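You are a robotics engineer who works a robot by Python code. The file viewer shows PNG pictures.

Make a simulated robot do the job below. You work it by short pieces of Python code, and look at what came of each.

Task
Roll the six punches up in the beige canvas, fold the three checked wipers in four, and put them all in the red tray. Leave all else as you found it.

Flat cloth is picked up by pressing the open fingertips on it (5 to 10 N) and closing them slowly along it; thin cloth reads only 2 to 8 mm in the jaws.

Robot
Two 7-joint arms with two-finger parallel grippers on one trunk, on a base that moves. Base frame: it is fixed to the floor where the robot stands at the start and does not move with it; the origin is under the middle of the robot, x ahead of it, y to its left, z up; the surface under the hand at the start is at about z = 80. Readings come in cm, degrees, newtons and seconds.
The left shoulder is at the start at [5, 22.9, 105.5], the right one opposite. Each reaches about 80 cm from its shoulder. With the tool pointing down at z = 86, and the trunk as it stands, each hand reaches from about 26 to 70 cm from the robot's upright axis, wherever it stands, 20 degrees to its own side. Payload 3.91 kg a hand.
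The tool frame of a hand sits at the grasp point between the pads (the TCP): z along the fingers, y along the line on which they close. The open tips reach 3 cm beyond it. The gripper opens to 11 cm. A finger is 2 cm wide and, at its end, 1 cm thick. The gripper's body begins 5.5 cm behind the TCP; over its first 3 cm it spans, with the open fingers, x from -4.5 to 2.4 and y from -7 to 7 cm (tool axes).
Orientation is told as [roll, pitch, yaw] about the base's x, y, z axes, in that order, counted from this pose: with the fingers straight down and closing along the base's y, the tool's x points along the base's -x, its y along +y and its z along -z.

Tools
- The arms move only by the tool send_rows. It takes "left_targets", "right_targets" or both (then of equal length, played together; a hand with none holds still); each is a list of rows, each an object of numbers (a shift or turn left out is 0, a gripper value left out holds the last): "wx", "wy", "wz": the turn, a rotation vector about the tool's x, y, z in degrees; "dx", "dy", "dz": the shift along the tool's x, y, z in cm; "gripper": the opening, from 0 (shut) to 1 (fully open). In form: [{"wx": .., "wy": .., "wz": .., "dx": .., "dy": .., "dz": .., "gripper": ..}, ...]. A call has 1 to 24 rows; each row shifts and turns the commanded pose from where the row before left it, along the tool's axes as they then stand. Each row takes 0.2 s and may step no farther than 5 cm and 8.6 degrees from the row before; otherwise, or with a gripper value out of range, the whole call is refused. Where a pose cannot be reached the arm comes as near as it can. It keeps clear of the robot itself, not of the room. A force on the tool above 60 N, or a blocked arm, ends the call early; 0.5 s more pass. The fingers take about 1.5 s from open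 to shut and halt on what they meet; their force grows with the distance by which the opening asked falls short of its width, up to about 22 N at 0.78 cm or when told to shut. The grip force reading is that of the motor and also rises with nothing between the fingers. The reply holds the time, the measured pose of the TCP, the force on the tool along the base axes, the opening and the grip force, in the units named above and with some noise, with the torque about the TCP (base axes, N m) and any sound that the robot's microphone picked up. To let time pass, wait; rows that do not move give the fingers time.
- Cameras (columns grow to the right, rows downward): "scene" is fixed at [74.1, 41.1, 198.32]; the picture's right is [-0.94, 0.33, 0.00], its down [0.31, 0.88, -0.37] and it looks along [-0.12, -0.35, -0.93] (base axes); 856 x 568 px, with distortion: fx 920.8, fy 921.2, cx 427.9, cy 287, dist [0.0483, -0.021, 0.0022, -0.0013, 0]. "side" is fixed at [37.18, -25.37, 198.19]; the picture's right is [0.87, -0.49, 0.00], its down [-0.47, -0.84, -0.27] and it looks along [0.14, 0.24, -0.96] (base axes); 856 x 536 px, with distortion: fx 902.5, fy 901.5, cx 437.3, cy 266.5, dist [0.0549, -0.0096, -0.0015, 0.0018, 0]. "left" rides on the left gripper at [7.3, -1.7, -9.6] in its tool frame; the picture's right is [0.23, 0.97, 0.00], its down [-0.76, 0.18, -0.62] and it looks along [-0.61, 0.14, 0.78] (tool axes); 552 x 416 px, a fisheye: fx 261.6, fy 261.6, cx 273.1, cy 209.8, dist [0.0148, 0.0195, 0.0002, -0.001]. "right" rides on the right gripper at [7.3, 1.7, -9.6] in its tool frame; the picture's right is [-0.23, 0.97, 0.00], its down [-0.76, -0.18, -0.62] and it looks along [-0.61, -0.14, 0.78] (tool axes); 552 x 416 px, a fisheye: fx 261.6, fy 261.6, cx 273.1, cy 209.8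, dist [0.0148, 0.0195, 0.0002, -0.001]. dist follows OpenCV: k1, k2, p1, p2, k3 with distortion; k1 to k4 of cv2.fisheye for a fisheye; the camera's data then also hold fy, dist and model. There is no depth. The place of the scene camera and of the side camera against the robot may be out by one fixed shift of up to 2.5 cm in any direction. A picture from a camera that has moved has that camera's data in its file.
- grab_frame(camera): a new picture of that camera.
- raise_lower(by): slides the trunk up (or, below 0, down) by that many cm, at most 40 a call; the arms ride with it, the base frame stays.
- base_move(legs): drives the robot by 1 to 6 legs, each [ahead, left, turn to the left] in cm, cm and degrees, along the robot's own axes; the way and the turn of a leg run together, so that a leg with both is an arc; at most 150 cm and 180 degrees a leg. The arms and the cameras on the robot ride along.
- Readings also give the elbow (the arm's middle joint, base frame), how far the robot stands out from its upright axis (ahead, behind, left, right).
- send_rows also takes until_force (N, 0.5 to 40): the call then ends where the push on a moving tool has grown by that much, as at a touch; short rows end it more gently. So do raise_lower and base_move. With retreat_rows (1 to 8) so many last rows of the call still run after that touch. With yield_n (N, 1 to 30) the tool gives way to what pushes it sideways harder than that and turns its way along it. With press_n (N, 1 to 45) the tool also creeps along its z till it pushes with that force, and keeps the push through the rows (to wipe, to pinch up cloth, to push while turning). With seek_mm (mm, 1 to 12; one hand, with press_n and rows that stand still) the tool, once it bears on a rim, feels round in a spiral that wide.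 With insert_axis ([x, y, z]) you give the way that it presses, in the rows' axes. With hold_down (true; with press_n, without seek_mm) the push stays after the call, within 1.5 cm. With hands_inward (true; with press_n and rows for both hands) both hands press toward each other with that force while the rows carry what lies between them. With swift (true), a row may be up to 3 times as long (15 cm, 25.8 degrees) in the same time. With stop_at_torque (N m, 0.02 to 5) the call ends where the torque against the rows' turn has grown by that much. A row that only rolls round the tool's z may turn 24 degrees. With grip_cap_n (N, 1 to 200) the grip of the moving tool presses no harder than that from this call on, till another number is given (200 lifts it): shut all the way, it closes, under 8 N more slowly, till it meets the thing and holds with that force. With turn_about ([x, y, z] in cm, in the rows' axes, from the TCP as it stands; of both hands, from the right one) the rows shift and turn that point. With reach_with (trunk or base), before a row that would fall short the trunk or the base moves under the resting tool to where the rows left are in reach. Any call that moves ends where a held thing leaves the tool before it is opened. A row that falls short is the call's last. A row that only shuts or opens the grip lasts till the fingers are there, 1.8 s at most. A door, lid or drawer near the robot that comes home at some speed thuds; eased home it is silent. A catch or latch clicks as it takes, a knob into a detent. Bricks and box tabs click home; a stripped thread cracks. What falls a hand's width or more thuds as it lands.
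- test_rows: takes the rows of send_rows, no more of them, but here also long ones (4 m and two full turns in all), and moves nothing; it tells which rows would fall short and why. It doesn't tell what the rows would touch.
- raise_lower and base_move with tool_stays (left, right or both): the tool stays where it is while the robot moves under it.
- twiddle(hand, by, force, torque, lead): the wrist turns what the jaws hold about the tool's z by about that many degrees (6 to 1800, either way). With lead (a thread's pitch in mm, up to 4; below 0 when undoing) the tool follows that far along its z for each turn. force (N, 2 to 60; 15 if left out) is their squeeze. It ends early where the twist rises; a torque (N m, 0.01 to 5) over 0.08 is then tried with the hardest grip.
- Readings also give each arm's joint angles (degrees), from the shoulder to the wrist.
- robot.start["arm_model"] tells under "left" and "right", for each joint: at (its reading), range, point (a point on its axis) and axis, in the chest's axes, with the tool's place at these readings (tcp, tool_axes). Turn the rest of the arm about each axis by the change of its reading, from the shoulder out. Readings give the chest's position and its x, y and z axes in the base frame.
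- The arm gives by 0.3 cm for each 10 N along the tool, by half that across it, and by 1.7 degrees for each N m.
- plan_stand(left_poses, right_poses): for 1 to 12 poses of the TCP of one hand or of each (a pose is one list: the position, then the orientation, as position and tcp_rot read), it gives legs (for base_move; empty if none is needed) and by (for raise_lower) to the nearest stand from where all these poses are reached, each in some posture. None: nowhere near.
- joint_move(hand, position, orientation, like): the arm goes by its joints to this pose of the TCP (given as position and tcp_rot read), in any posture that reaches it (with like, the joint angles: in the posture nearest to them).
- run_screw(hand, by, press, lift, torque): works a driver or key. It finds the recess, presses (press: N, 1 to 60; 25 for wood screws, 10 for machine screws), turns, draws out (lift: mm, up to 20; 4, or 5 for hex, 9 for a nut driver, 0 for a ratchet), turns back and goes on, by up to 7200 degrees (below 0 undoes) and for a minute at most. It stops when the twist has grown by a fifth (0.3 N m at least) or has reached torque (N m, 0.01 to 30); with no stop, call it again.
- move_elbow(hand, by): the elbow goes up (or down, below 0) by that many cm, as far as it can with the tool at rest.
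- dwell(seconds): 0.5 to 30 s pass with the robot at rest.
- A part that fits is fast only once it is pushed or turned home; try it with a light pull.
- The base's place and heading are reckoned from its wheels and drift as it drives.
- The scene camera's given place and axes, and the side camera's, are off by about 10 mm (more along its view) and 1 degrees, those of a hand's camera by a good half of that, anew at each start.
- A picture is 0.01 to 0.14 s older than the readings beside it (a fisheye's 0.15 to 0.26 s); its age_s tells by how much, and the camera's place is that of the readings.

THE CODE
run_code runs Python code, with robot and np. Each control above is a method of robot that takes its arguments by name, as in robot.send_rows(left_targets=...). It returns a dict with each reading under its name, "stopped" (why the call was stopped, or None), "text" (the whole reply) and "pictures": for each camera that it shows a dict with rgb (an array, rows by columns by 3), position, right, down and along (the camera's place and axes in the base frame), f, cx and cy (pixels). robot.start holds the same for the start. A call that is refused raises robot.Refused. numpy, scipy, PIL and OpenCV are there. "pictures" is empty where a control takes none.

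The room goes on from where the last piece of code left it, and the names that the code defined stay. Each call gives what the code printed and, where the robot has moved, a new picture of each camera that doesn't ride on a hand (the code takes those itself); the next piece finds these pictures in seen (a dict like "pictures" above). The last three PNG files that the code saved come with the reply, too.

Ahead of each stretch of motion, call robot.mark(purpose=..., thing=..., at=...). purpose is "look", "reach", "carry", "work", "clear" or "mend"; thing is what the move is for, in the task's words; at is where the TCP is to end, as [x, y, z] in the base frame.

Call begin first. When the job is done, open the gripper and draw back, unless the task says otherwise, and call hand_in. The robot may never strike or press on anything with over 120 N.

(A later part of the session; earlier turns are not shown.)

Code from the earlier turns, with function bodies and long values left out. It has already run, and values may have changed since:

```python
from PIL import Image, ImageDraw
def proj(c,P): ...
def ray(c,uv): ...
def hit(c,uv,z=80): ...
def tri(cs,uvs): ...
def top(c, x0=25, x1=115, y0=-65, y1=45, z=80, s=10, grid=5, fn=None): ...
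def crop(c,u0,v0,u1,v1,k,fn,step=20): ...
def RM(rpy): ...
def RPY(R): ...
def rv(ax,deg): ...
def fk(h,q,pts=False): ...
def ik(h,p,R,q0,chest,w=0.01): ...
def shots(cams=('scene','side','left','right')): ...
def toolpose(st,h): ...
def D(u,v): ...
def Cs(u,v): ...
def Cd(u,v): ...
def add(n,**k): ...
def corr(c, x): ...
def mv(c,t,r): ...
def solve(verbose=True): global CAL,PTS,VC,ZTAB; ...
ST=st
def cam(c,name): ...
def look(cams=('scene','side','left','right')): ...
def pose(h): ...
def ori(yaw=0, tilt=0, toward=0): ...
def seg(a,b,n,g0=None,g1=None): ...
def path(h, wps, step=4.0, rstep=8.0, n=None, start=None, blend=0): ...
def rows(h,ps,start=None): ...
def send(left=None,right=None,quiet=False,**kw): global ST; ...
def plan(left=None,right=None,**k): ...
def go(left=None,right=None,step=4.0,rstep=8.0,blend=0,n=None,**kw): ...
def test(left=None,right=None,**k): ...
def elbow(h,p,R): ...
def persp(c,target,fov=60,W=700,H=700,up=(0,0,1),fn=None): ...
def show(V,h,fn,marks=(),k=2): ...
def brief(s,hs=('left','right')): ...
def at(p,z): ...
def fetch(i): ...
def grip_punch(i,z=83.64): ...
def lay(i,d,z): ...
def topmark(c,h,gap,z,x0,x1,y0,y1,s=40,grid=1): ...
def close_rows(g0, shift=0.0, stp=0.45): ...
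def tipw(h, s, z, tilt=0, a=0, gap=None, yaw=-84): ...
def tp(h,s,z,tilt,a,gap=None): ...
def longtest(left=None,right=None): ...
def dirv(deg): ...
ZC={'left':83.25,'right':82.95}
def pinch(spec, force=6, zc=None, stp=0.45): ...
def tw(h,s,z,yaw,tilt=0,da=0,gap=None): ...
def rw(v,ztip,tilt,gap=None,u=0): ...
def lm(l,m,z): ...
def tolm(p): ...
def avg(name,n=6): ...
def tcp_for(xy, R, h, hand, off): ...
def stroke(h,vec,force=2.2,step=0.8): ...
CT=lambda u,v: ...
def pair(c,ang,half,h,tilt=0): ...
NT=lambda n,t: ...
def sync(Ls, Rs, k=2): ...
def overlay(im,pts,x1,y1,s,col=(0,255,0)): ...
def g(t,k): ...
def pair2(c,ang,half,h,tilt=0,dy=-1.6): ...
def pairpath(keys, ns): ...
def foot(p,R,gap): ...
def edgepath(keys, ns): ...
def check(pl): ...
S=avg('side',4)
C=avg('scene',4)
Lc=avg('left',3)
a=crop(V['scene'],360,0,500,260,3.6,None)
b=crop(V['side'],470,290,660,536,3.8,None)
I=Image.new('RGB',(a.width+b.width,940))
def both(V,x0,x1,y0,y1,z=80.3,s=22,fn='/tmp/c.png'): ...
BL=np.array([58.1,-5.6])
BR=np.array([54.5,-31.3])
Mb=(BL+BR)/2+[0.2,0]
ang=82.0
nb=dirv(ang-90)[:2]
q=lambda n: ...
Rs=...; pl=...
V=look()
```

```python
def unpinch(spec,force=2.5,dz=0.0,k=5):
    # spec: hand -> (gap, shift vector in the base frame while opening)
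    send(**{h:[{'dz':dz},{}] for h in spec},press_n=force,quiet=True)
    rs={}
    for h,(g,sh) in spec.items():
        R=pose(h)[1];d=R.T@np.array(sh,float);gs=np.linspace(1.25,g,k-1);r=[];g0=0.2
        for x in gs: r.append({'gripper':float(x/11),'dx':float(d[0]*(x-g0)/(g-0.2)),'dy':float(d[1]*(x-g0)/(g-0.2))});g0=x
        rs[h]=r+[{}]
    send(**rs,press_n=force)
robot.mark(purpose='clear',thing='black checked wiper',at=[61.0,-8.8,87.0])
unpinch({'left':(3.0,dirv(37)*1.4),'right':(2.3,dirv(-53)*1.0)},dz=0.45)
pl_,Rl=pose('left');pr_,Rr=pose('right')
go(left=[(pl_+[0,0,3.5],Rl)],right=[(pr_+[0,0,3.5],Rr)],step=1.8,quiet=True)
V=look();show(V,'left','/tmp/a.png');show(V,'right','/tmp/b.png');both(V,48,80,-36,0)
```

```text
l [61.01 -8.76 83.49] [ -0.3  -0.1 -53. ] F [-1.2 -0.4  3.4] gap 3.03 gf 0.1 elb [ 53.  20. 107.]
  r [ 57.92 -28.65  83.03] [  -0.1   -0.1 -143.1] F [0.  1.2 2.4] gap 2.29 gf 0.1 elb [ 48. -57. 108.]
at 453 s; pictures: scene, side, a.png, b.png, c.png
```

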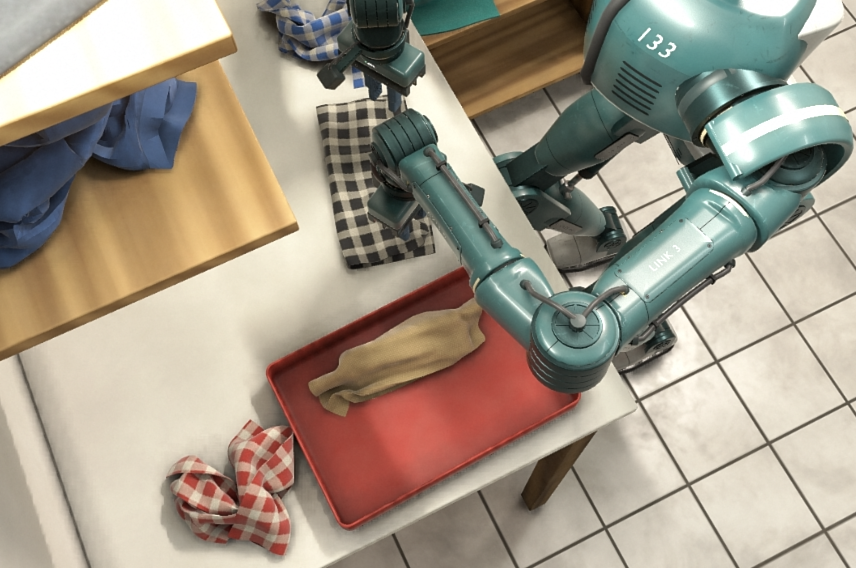

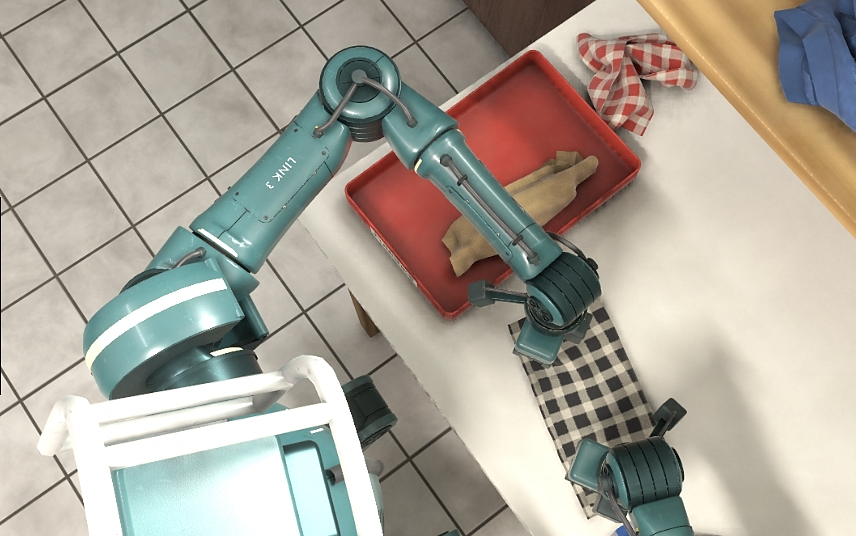

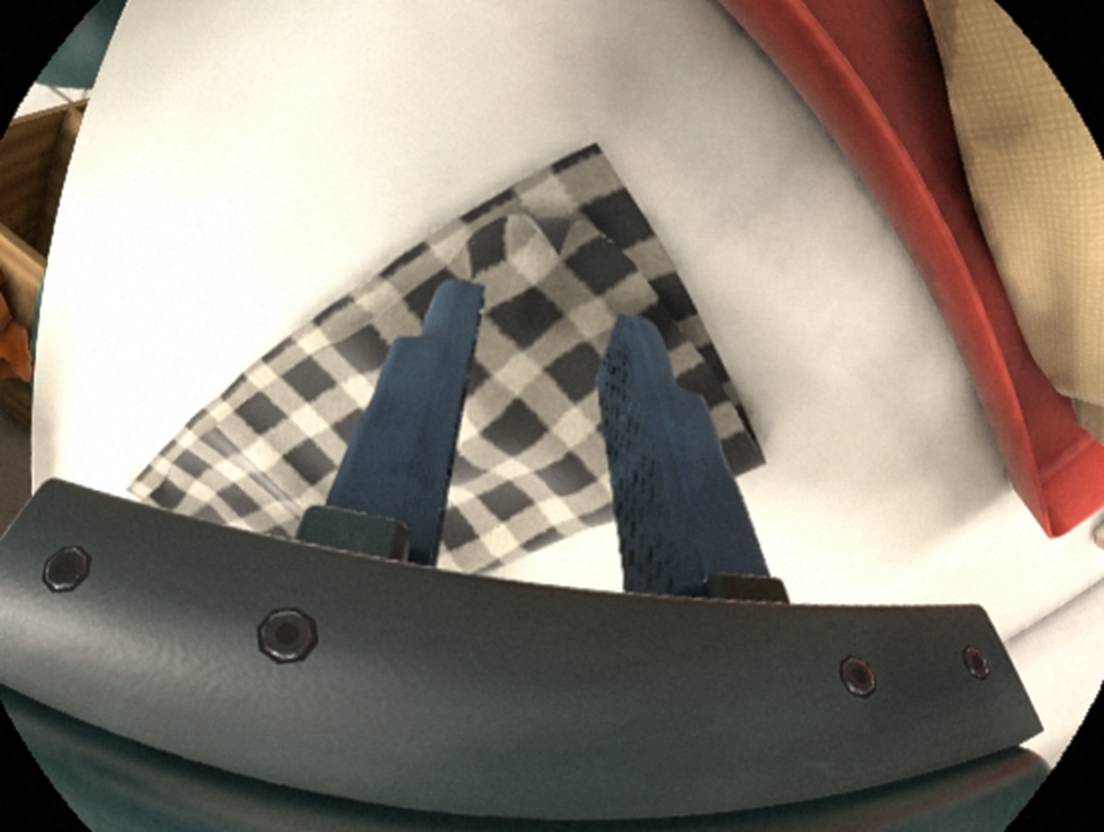

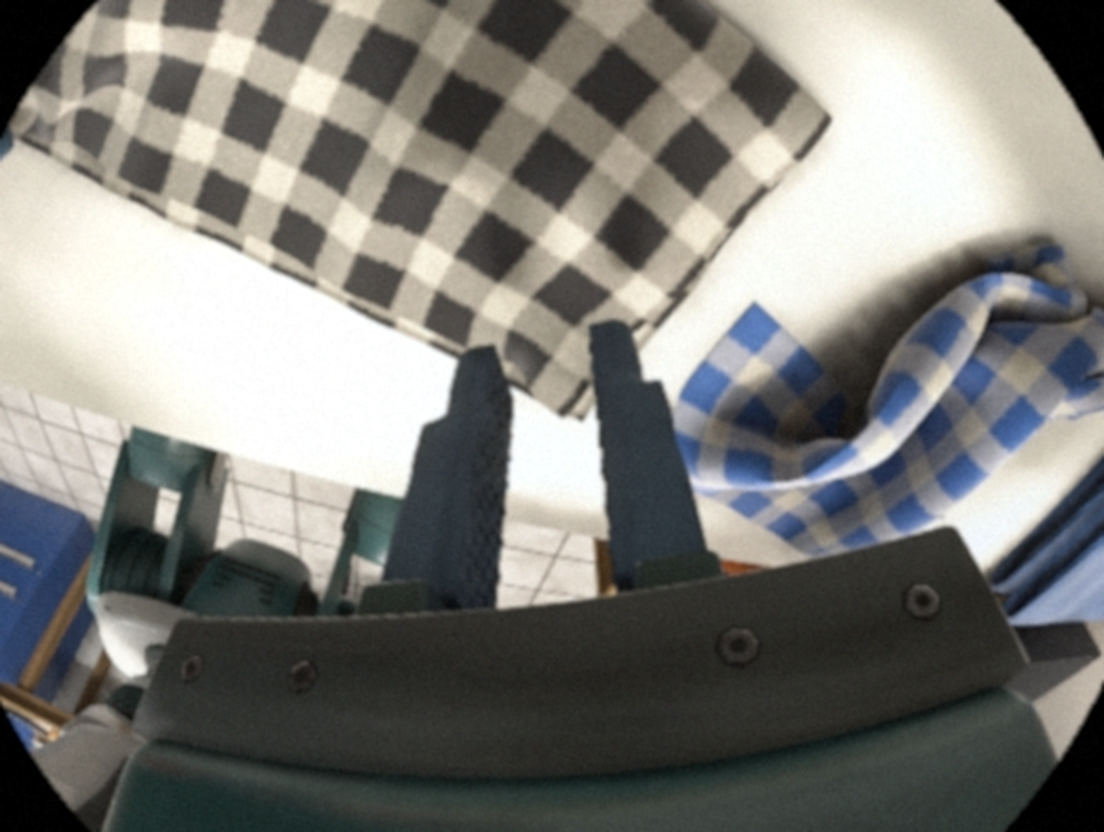

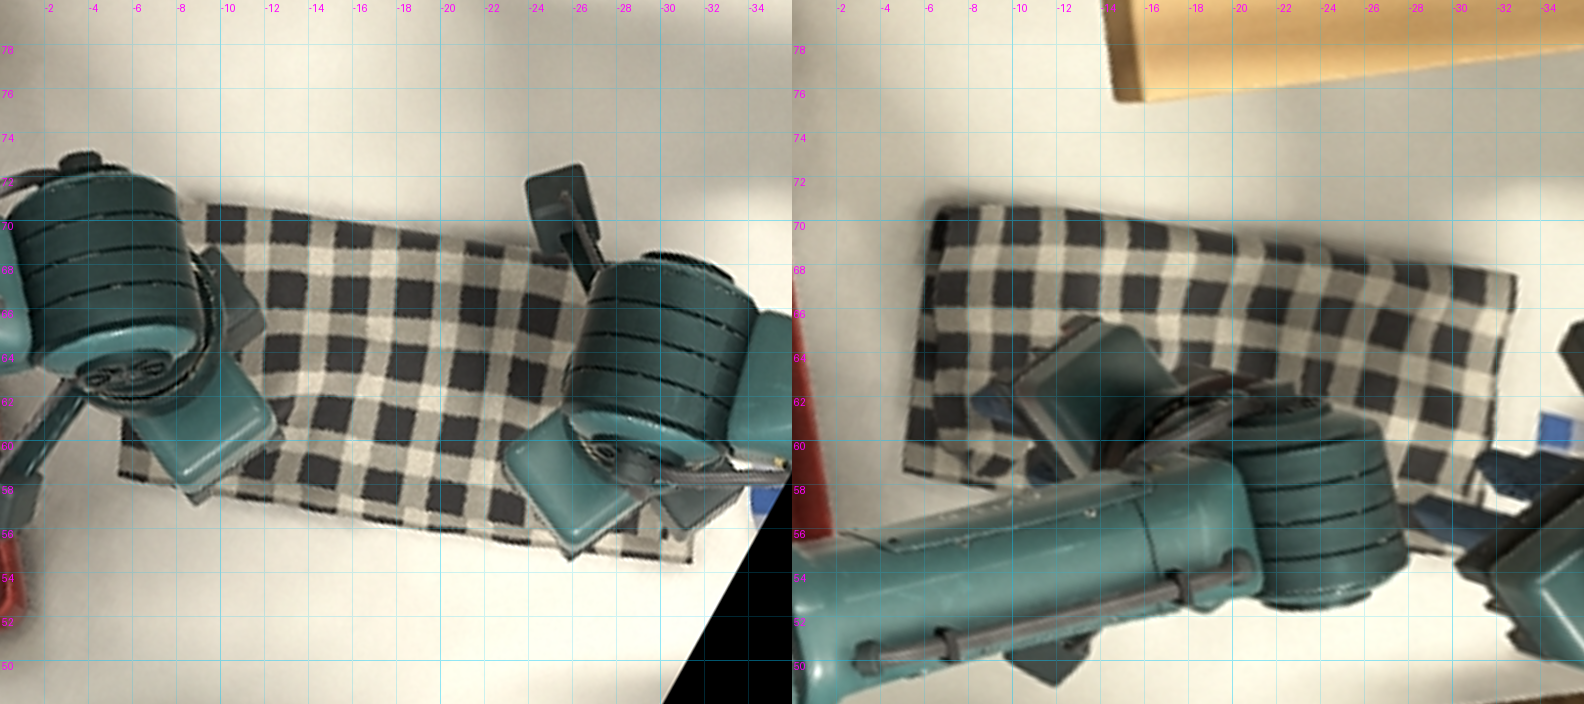

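```python
e=dirv(82);RF=ori(-8);cF=np.array([60.9,-29.5])
pl=plan(left=[(at(cF+e[:2]*6,88.5),ori(-20),3.1),(at(cF,86.8),RF,3.1)],right=[(np.array([57,-36,92.5]),ori(-125),3.2),(np.array([56.5,-51,92.0]),ori(-96),3.2)],step=2.8,blend=1.5)
if check(pl):
    robot.mark(purpose='reach',thing='end of the half-folded black wiper',at=[60.9,-29.5,83.4])
    send(**pl)
Lc=avg('left',3);Rc=avg('right',4)
im=overlay(top(Lc,x0=52,x1=70,y0=-38,y1=-20,z=80.4,s=45,grid=1),foot(at(cF,83.4),RF,3.1),70,-20,45,(255,0,0))
Image.fromarray(im).save('/tmp/a.png');show({'r':Rc},'r','/tmp/b.png')
```

```text
every row is in reach
  l [ 60.86 -29.55  86.75] [ 0.3  0.2 -8.1] F [-0.2  0.1  0.1] gap 3.03 gf 0.0 elb [ 54.  -1. 108.]
  r [ 56.46 -51.06  91.98] [ -0.2   0.2 -96.1] F [0.2 0.2 0.3] gap 3.18 gf 0.1 elb [ 32. -68. 108.]
at 455 s; pictures: scene, side, a.png, b.png
```

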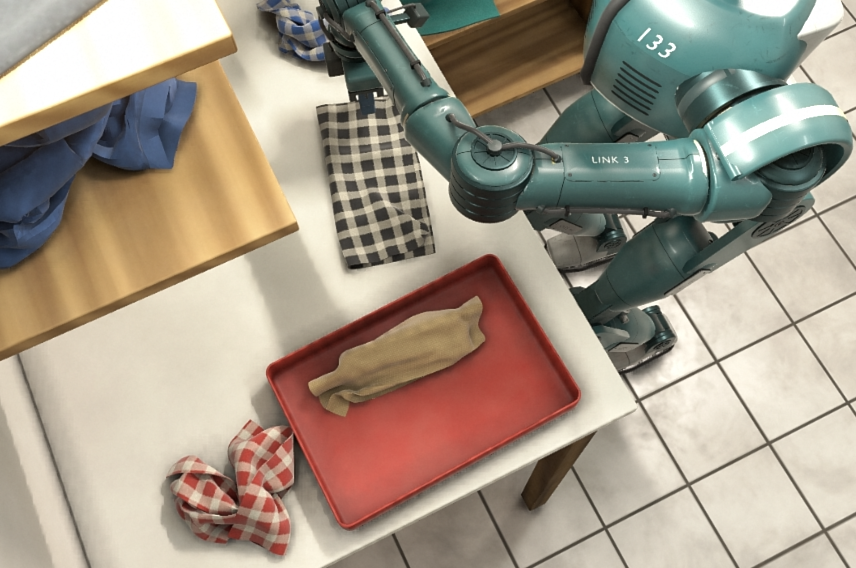

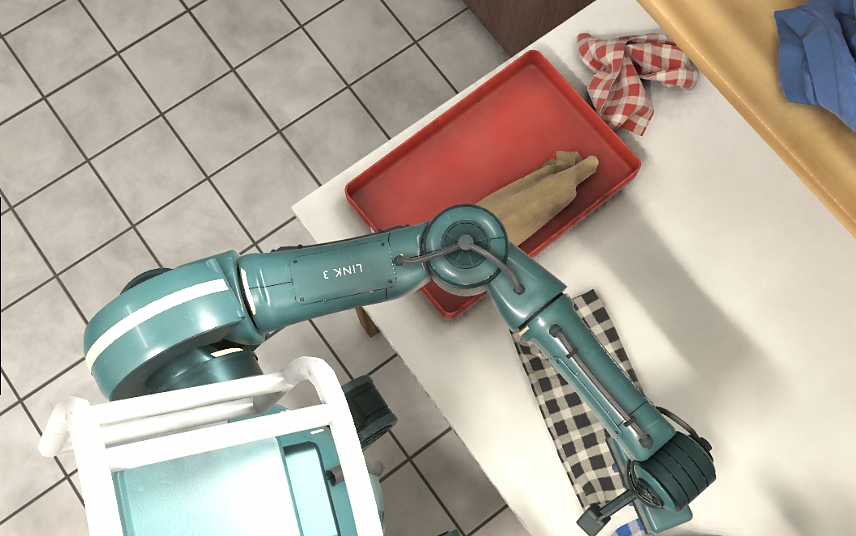

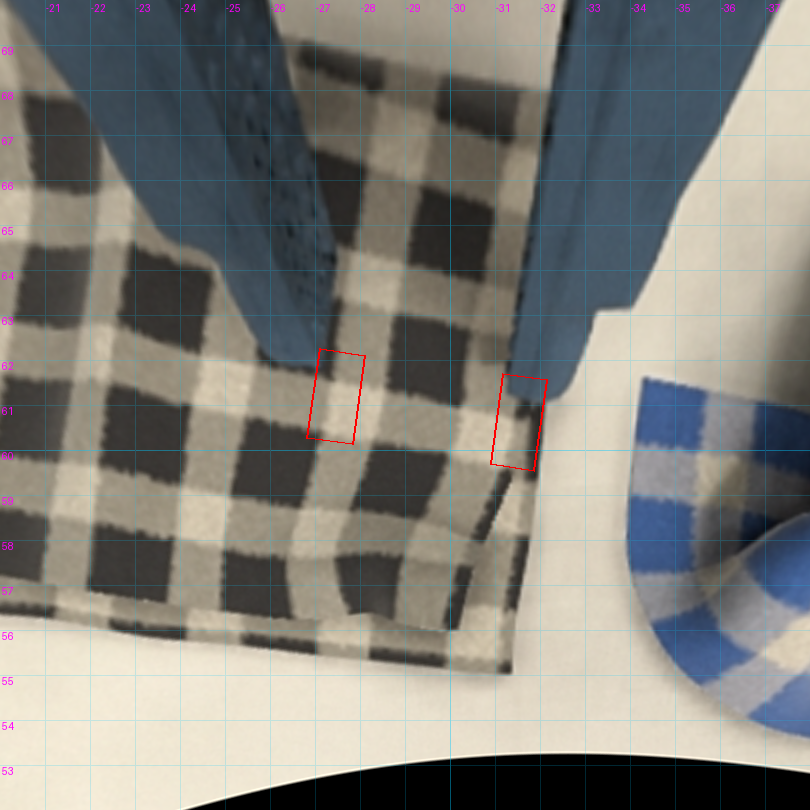

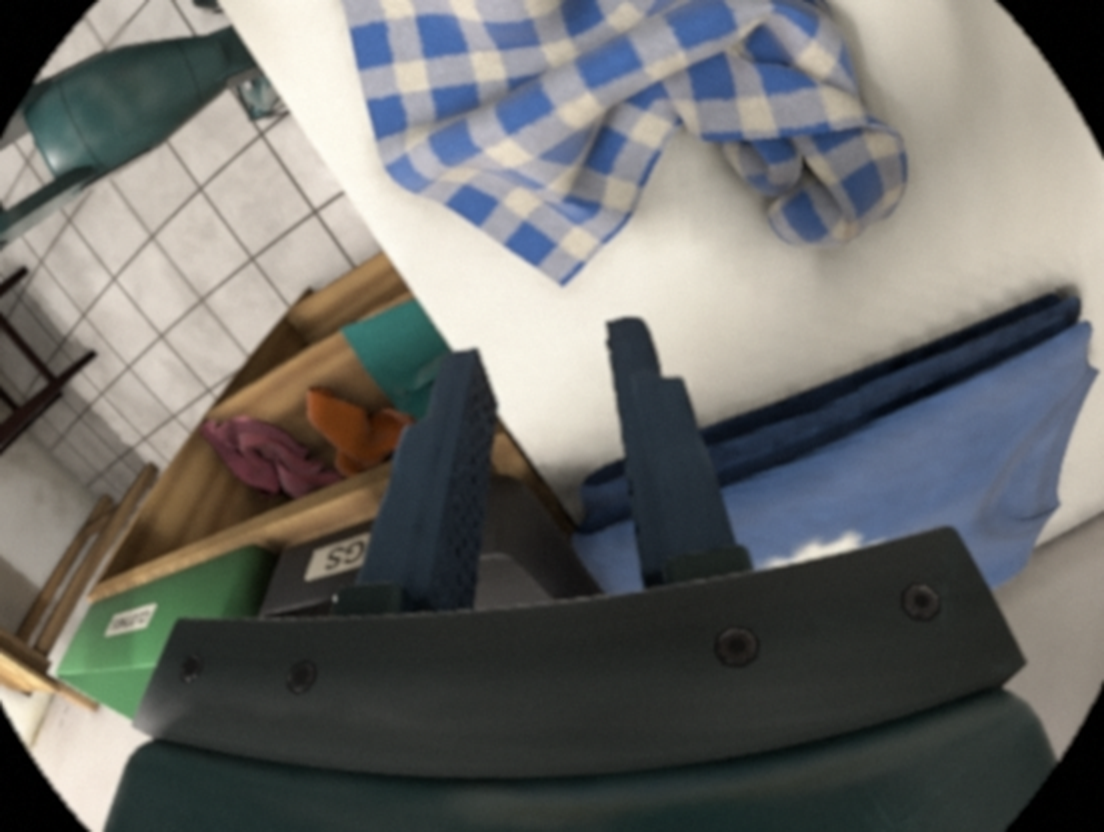

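```python
cF=np.array([60.95,-29.25])
pinch({'left':(cF,RF,3.1,e*1.4)},force=6,zc={'left':83.45})
V=look();show(V,'left','/tmp/a.png')
```

```text
l [ 60.99 -29.19  83.43] [-0.4 -0.3 -8.3] F [-0.6  0.5  4.5] gap 3.03 gf 0.0 elb [ 54.  -0. 106.]
  l [ 61.09 -27.97  83.4 ] [-0.5 -0.1 -8. ] F [-0.3 -1.9  6.3] gap 0.33 gf 2.6 elb [ 54.   1. 106.]
at 459 s; pictures: scene, side, a.png
```

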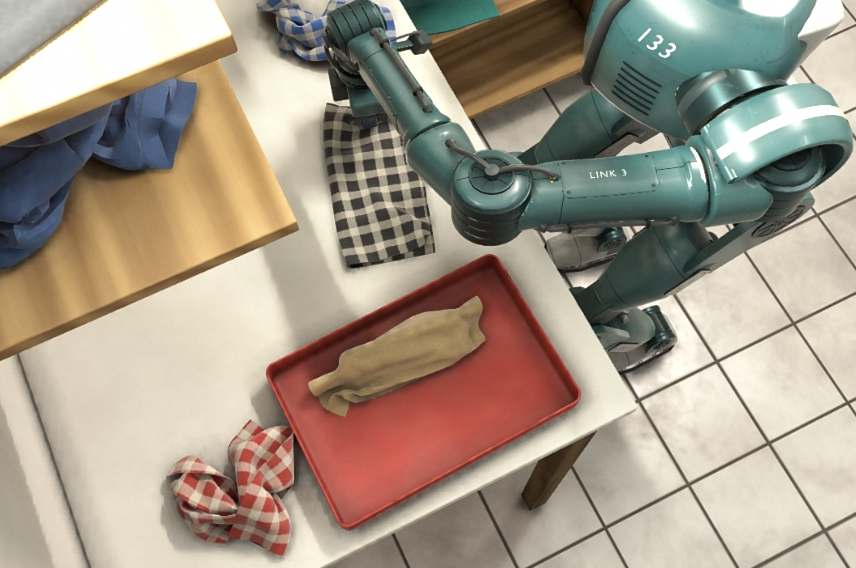

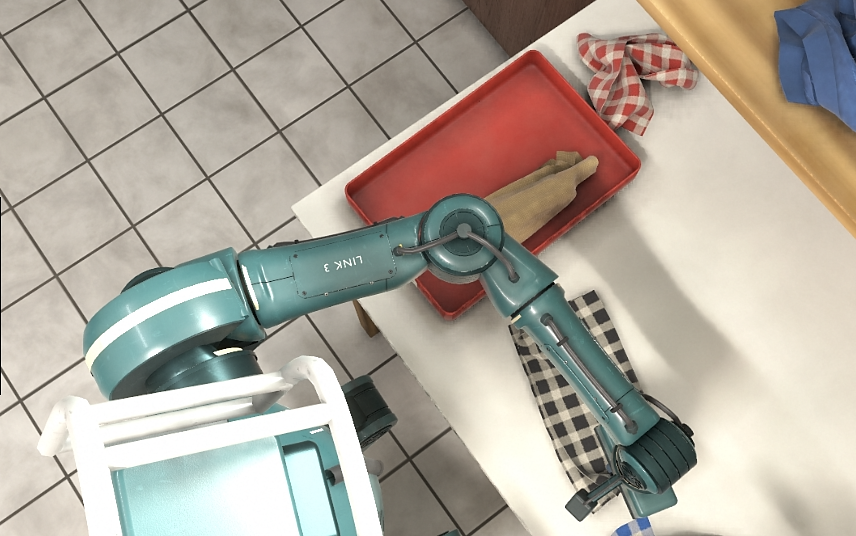

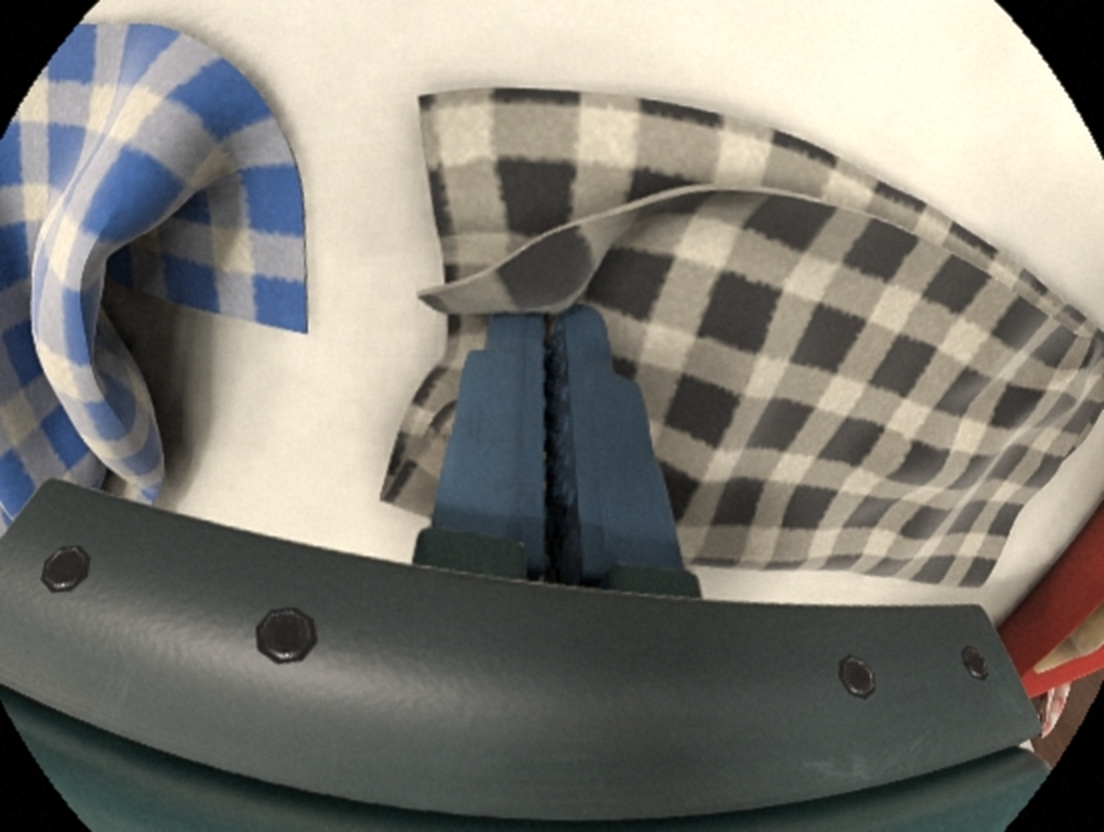

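```python
Lc=avg('left',4);C=avg('scene',4)
p,R=pose('left')
im=overlay(top(Lc,x0=52,x1=70,y0=-36,y1=-18,z=80.4,s=45,grid=1),foot(p,R,0.33),70,-18,45,(255,0,0))
Image.fromarray(im).save('/tmp/a.png');crop(C,310,70,420,170,8,'/tmp/b.png');crop(Lc,170,30,400,280,4,'/tmp/c.png')
```

```text
at 459 s; pictures: a.png, b.png, c.png
```

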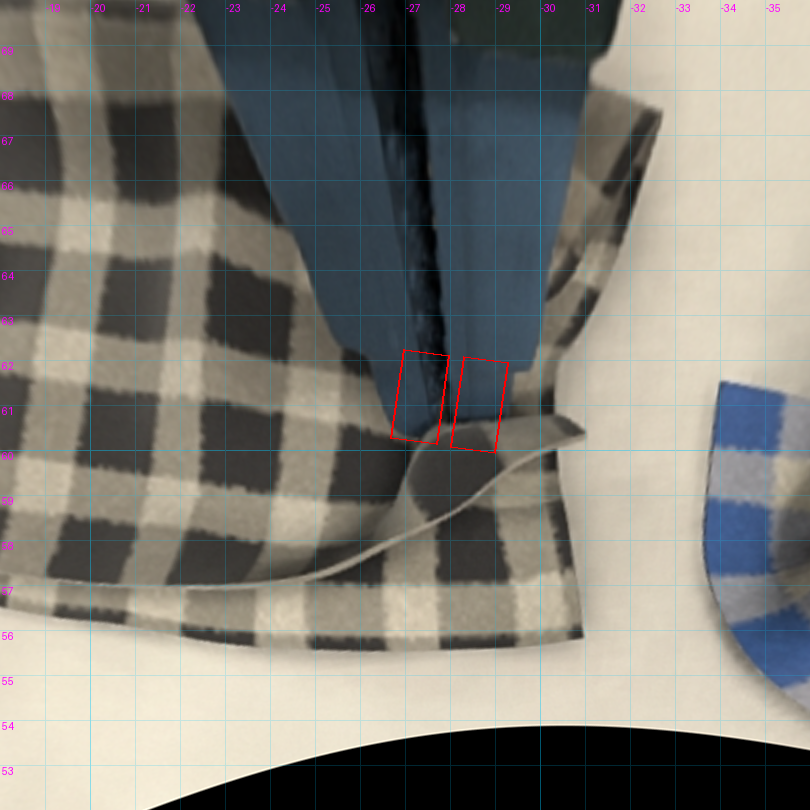

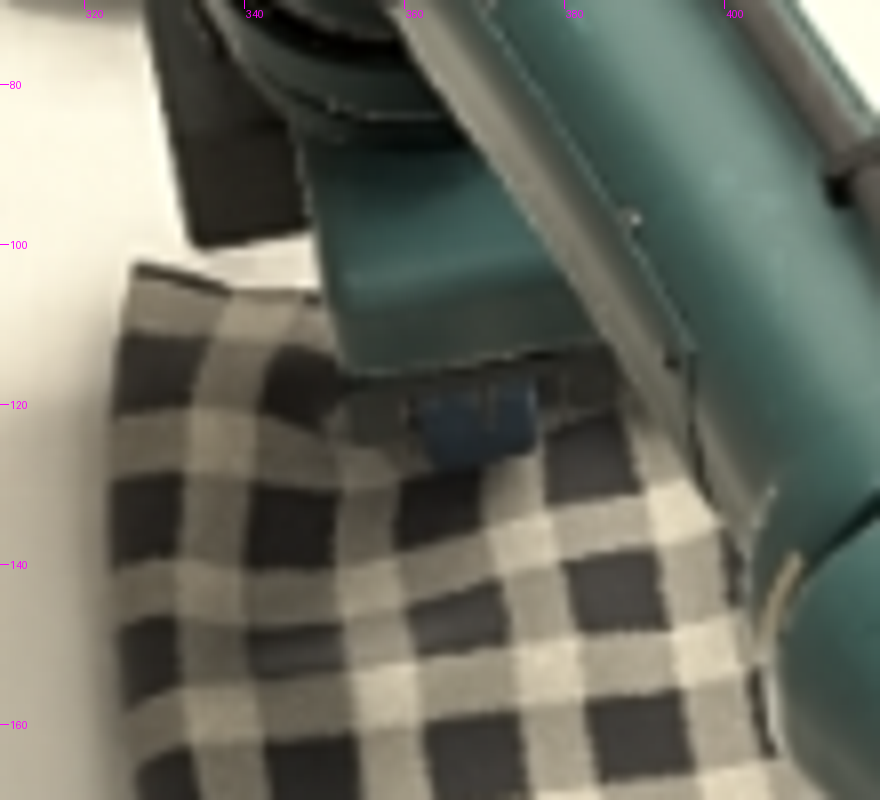

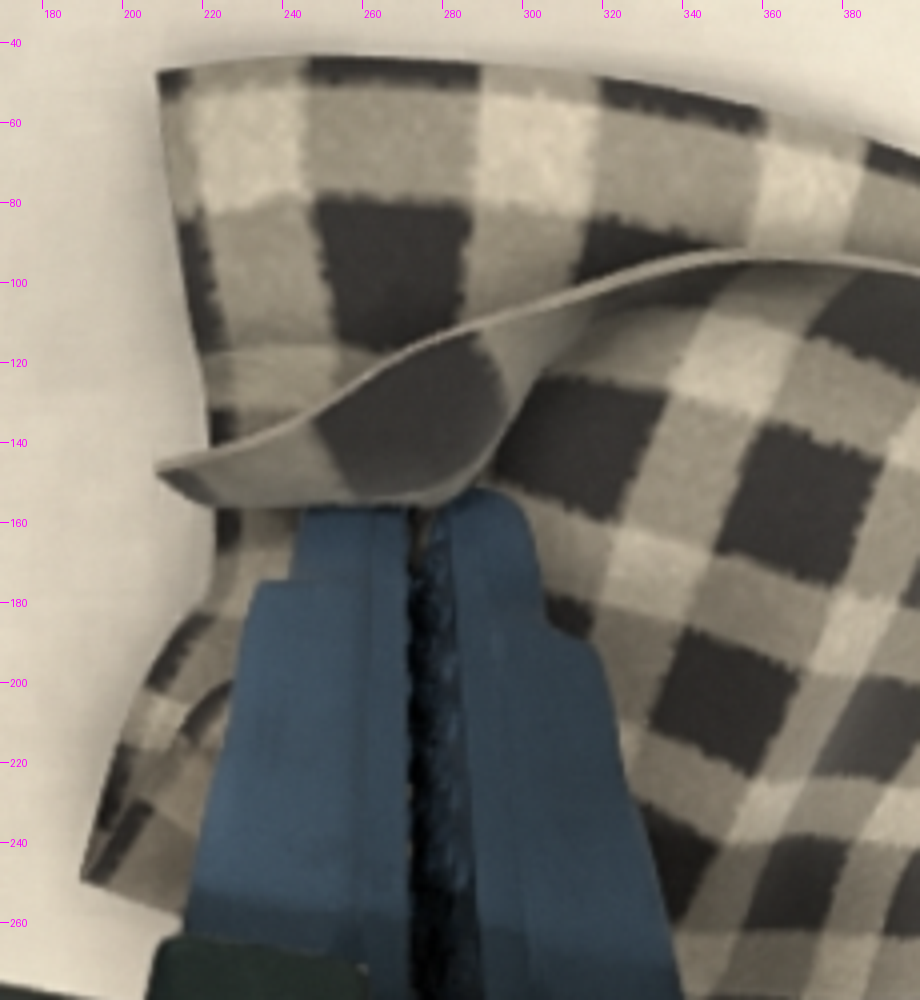

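```python
def pinch(spec,force=6,zc=None,stp=0.45,touch=True):
    # spec: hand -> (xy of TCP, R, gap, shift vector in the base frame while closing)
    if touch:
        w={h:[(at(s[0],(zc or ZC)[h]+0.25),s[1])] for h,s in spec.items()}
        go(**w,step=0.7,until_force=5,quiet=True)
    send(**{h:[{}]*2 for h in spec},press_n=force,quiet=True)
    rs={}
    for h,(p,R,g0,sh) in spec.items():
        d=R.T@np.array(sh,float);gs=list(np.arange(g0-stp,1.25,-stp));r=[];g=g0;tot=g0-0.25
        for x in gs: r.append({'gripper':float(x/11),'dx':float(d[0]*(g-x)/tot),'dy':float(d[1]*(g-x)/tot)});g=x
        e={'dx':float(d[0]*(g-.25)/tot/2),'dy':float(d[1]*(g-.25)/tot/2)}
        rs[h]=r+[dict(e,gripper=0.033),e,{}]
    send(**rs,press_n=force,quiet=True)
    print('before shut',{h:(ST[h+'_finger_gap'],ST[h+'_gripper_force']) for h in spec})
    send(**{h:[{'gripper':0.0},{}] for h in spec})
robot.mark(purpose='mend',thing='grip on the end of the black wiper',at=[61.1,-28.0,83.4])
send(left=[{'dz':-0.45},{'gripper':1.4/11},{},{'dz':0.35}],quiet=True)
pinch({'left':(None,RF,1.4,e*0.2)},force=6,touch=False)
V=look();show(V,'left','/tmp/a.png')
```

```text
before shut {'left': (0.41, 0.2)}
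  l [ 61.2  -27.69  83.42] [-0.2 -0.4 -8.1] F [-0.8 -1.2  5.9] gap 0.22 gf 22.0 elb [ 54.   1. 106.]
at 469 s; pictures: scene, side, a.png
```

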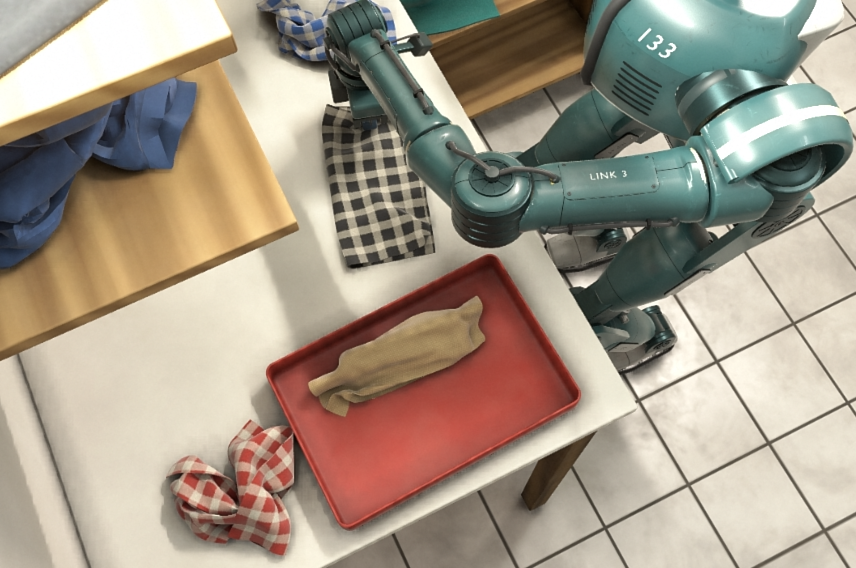

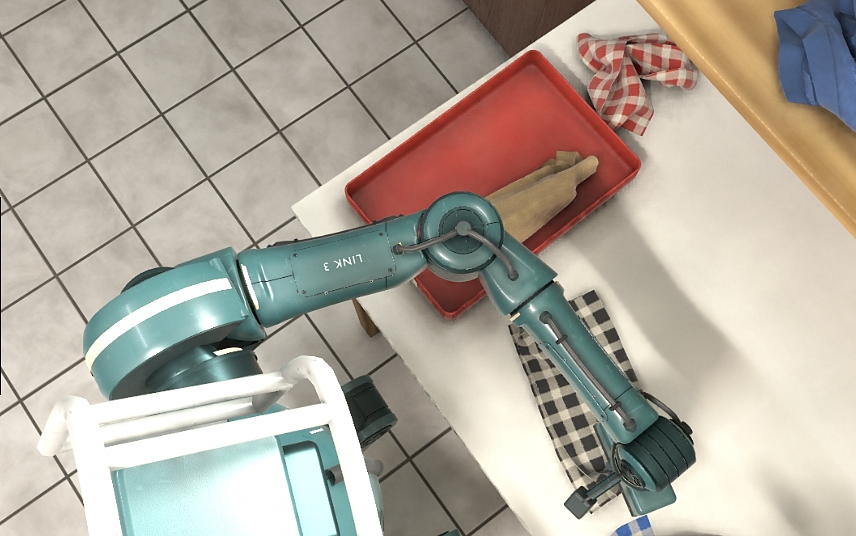

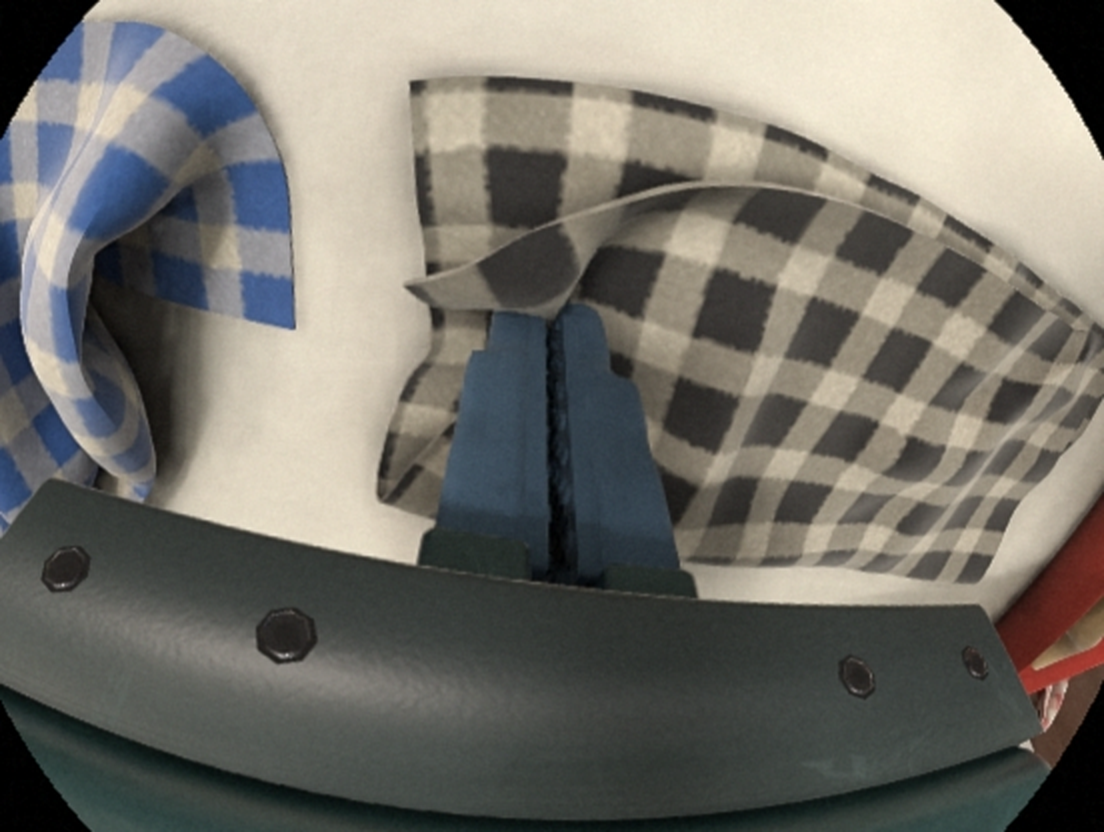

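```python
p,R=pose('left')
robot.mark(purpose='work',thing='black checked wiper: second fold',at=[64.0,-10.5,85.0])
go(left=[(p+e*0.4+[0,0,2.6],R)],step=1.3)
V=look();show(V,'left','/tmp/a.png');crop(V['scene'],310,70,420,170,8,'/tmp/b.png');show(V,'right','/tmp/c.png')
```

```text
l [ 61.25 -27.17  85.79] [-0.2 -0.3 -8.1] F [ 0.1 -0.4 -0.2] gap 0.22 gf 21.6 elb [ 54.   2. 107.]
at 470 s; pictures: scene, side, a.png, b.png, c.png
```

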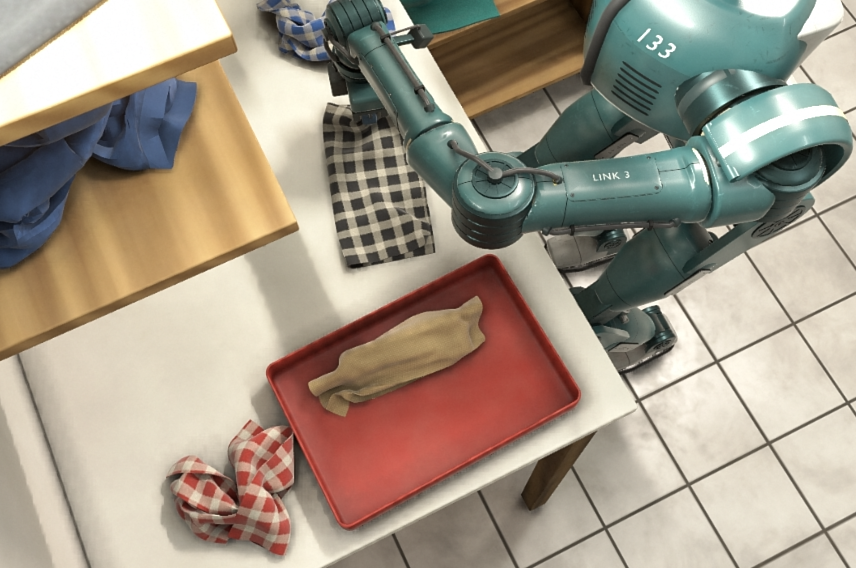

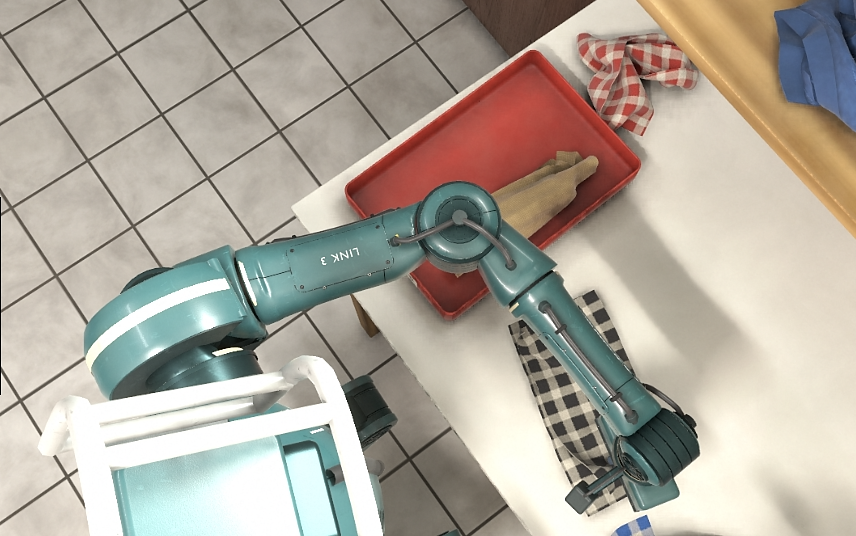

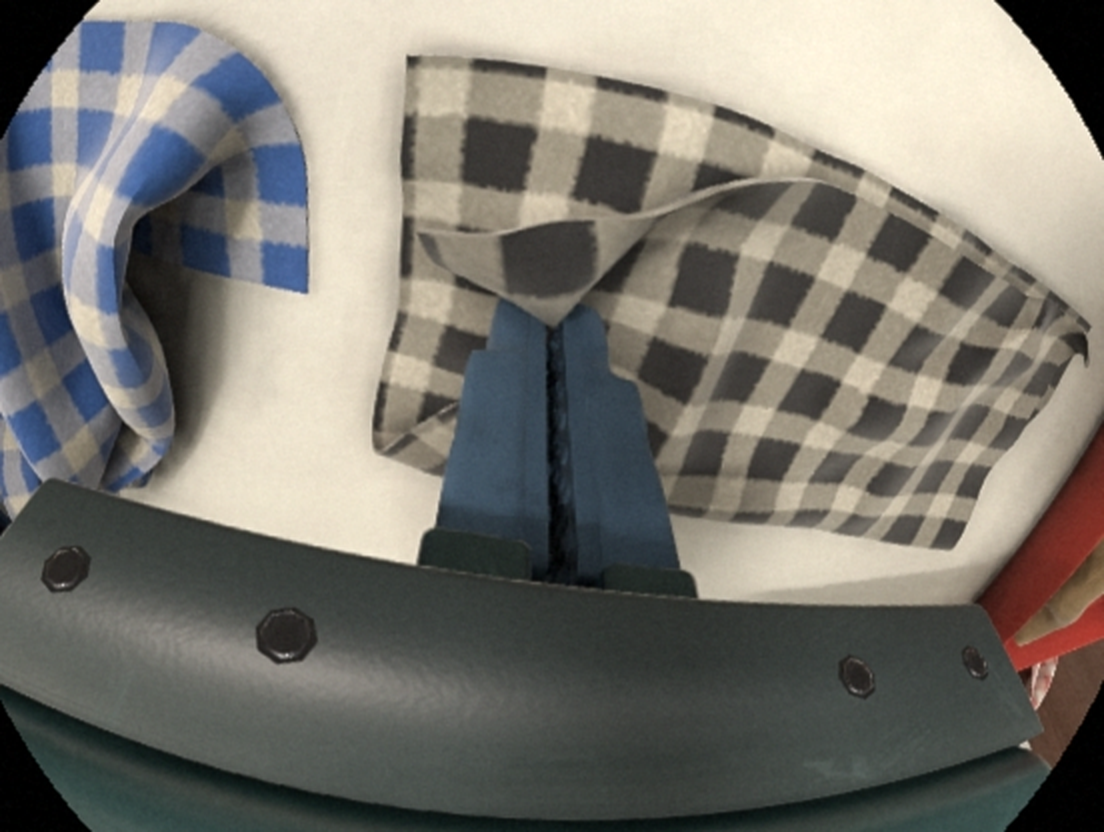

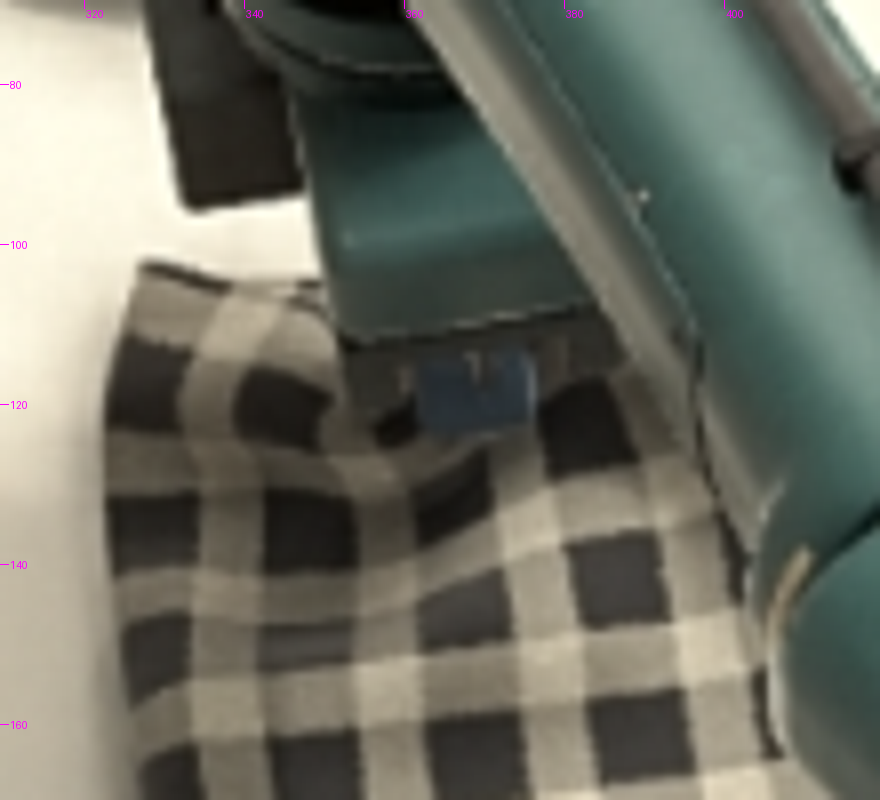

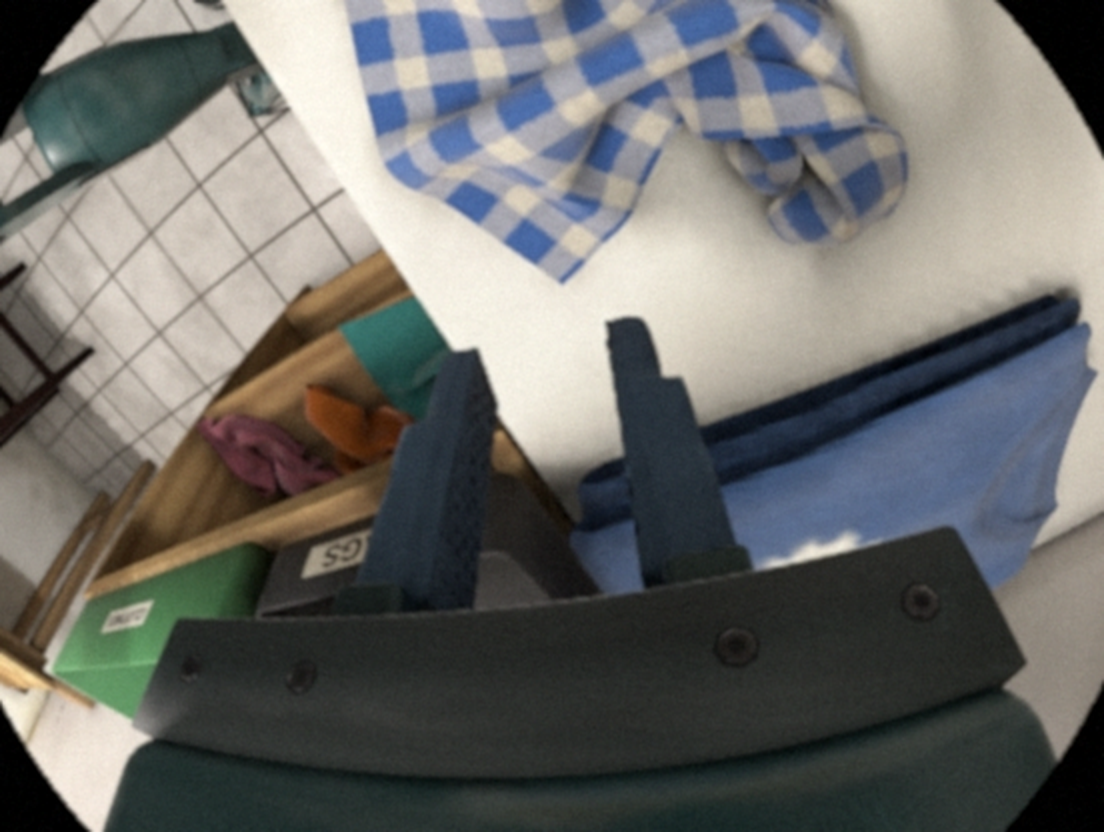

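```python
P0=np.array([60.6,-31.9]);sP=lambda s:P0+s*e[:2]
robot.mark(purpose='mend',thing='end of the black wiper: grip both layers',at=[float(x) for x in at(sP(2.7),84.6)])
go(left=[(at(sP(6.7),84.1),RF)],step=1.2,quiet=True)
send(left=[{'gripper':1.6/11},{}],quiet=True)
go(left=[(at(sP(6.0),86.3),RF,3.6),(at(sP(2.7),86.3),RF,3.6)],step=1.7,blend=0.6)
Lc=avg('left',3);show({'l':Lc},'l','/tmp/b.png')
im=overlay(top(Lc,x0=52,x1=70,y0=-38,y1=-20,z=80.4,s=45,grid=1),foot(at(sP(2.7),83.4),RF,3.6),70,-20,45,(255,0,0))
Image.fromarray(im).save('/tmp/a.png')
```

```text
l [ 60.99 -29.28  86.38] [ 0.3  0.1 -8. ] F [0.1 0.1 0. ] gap 3.63 gf 0.1 elb [ 54.  -0. 108.]
at 473 s; pictures: scene, side, b.png, a.png
```

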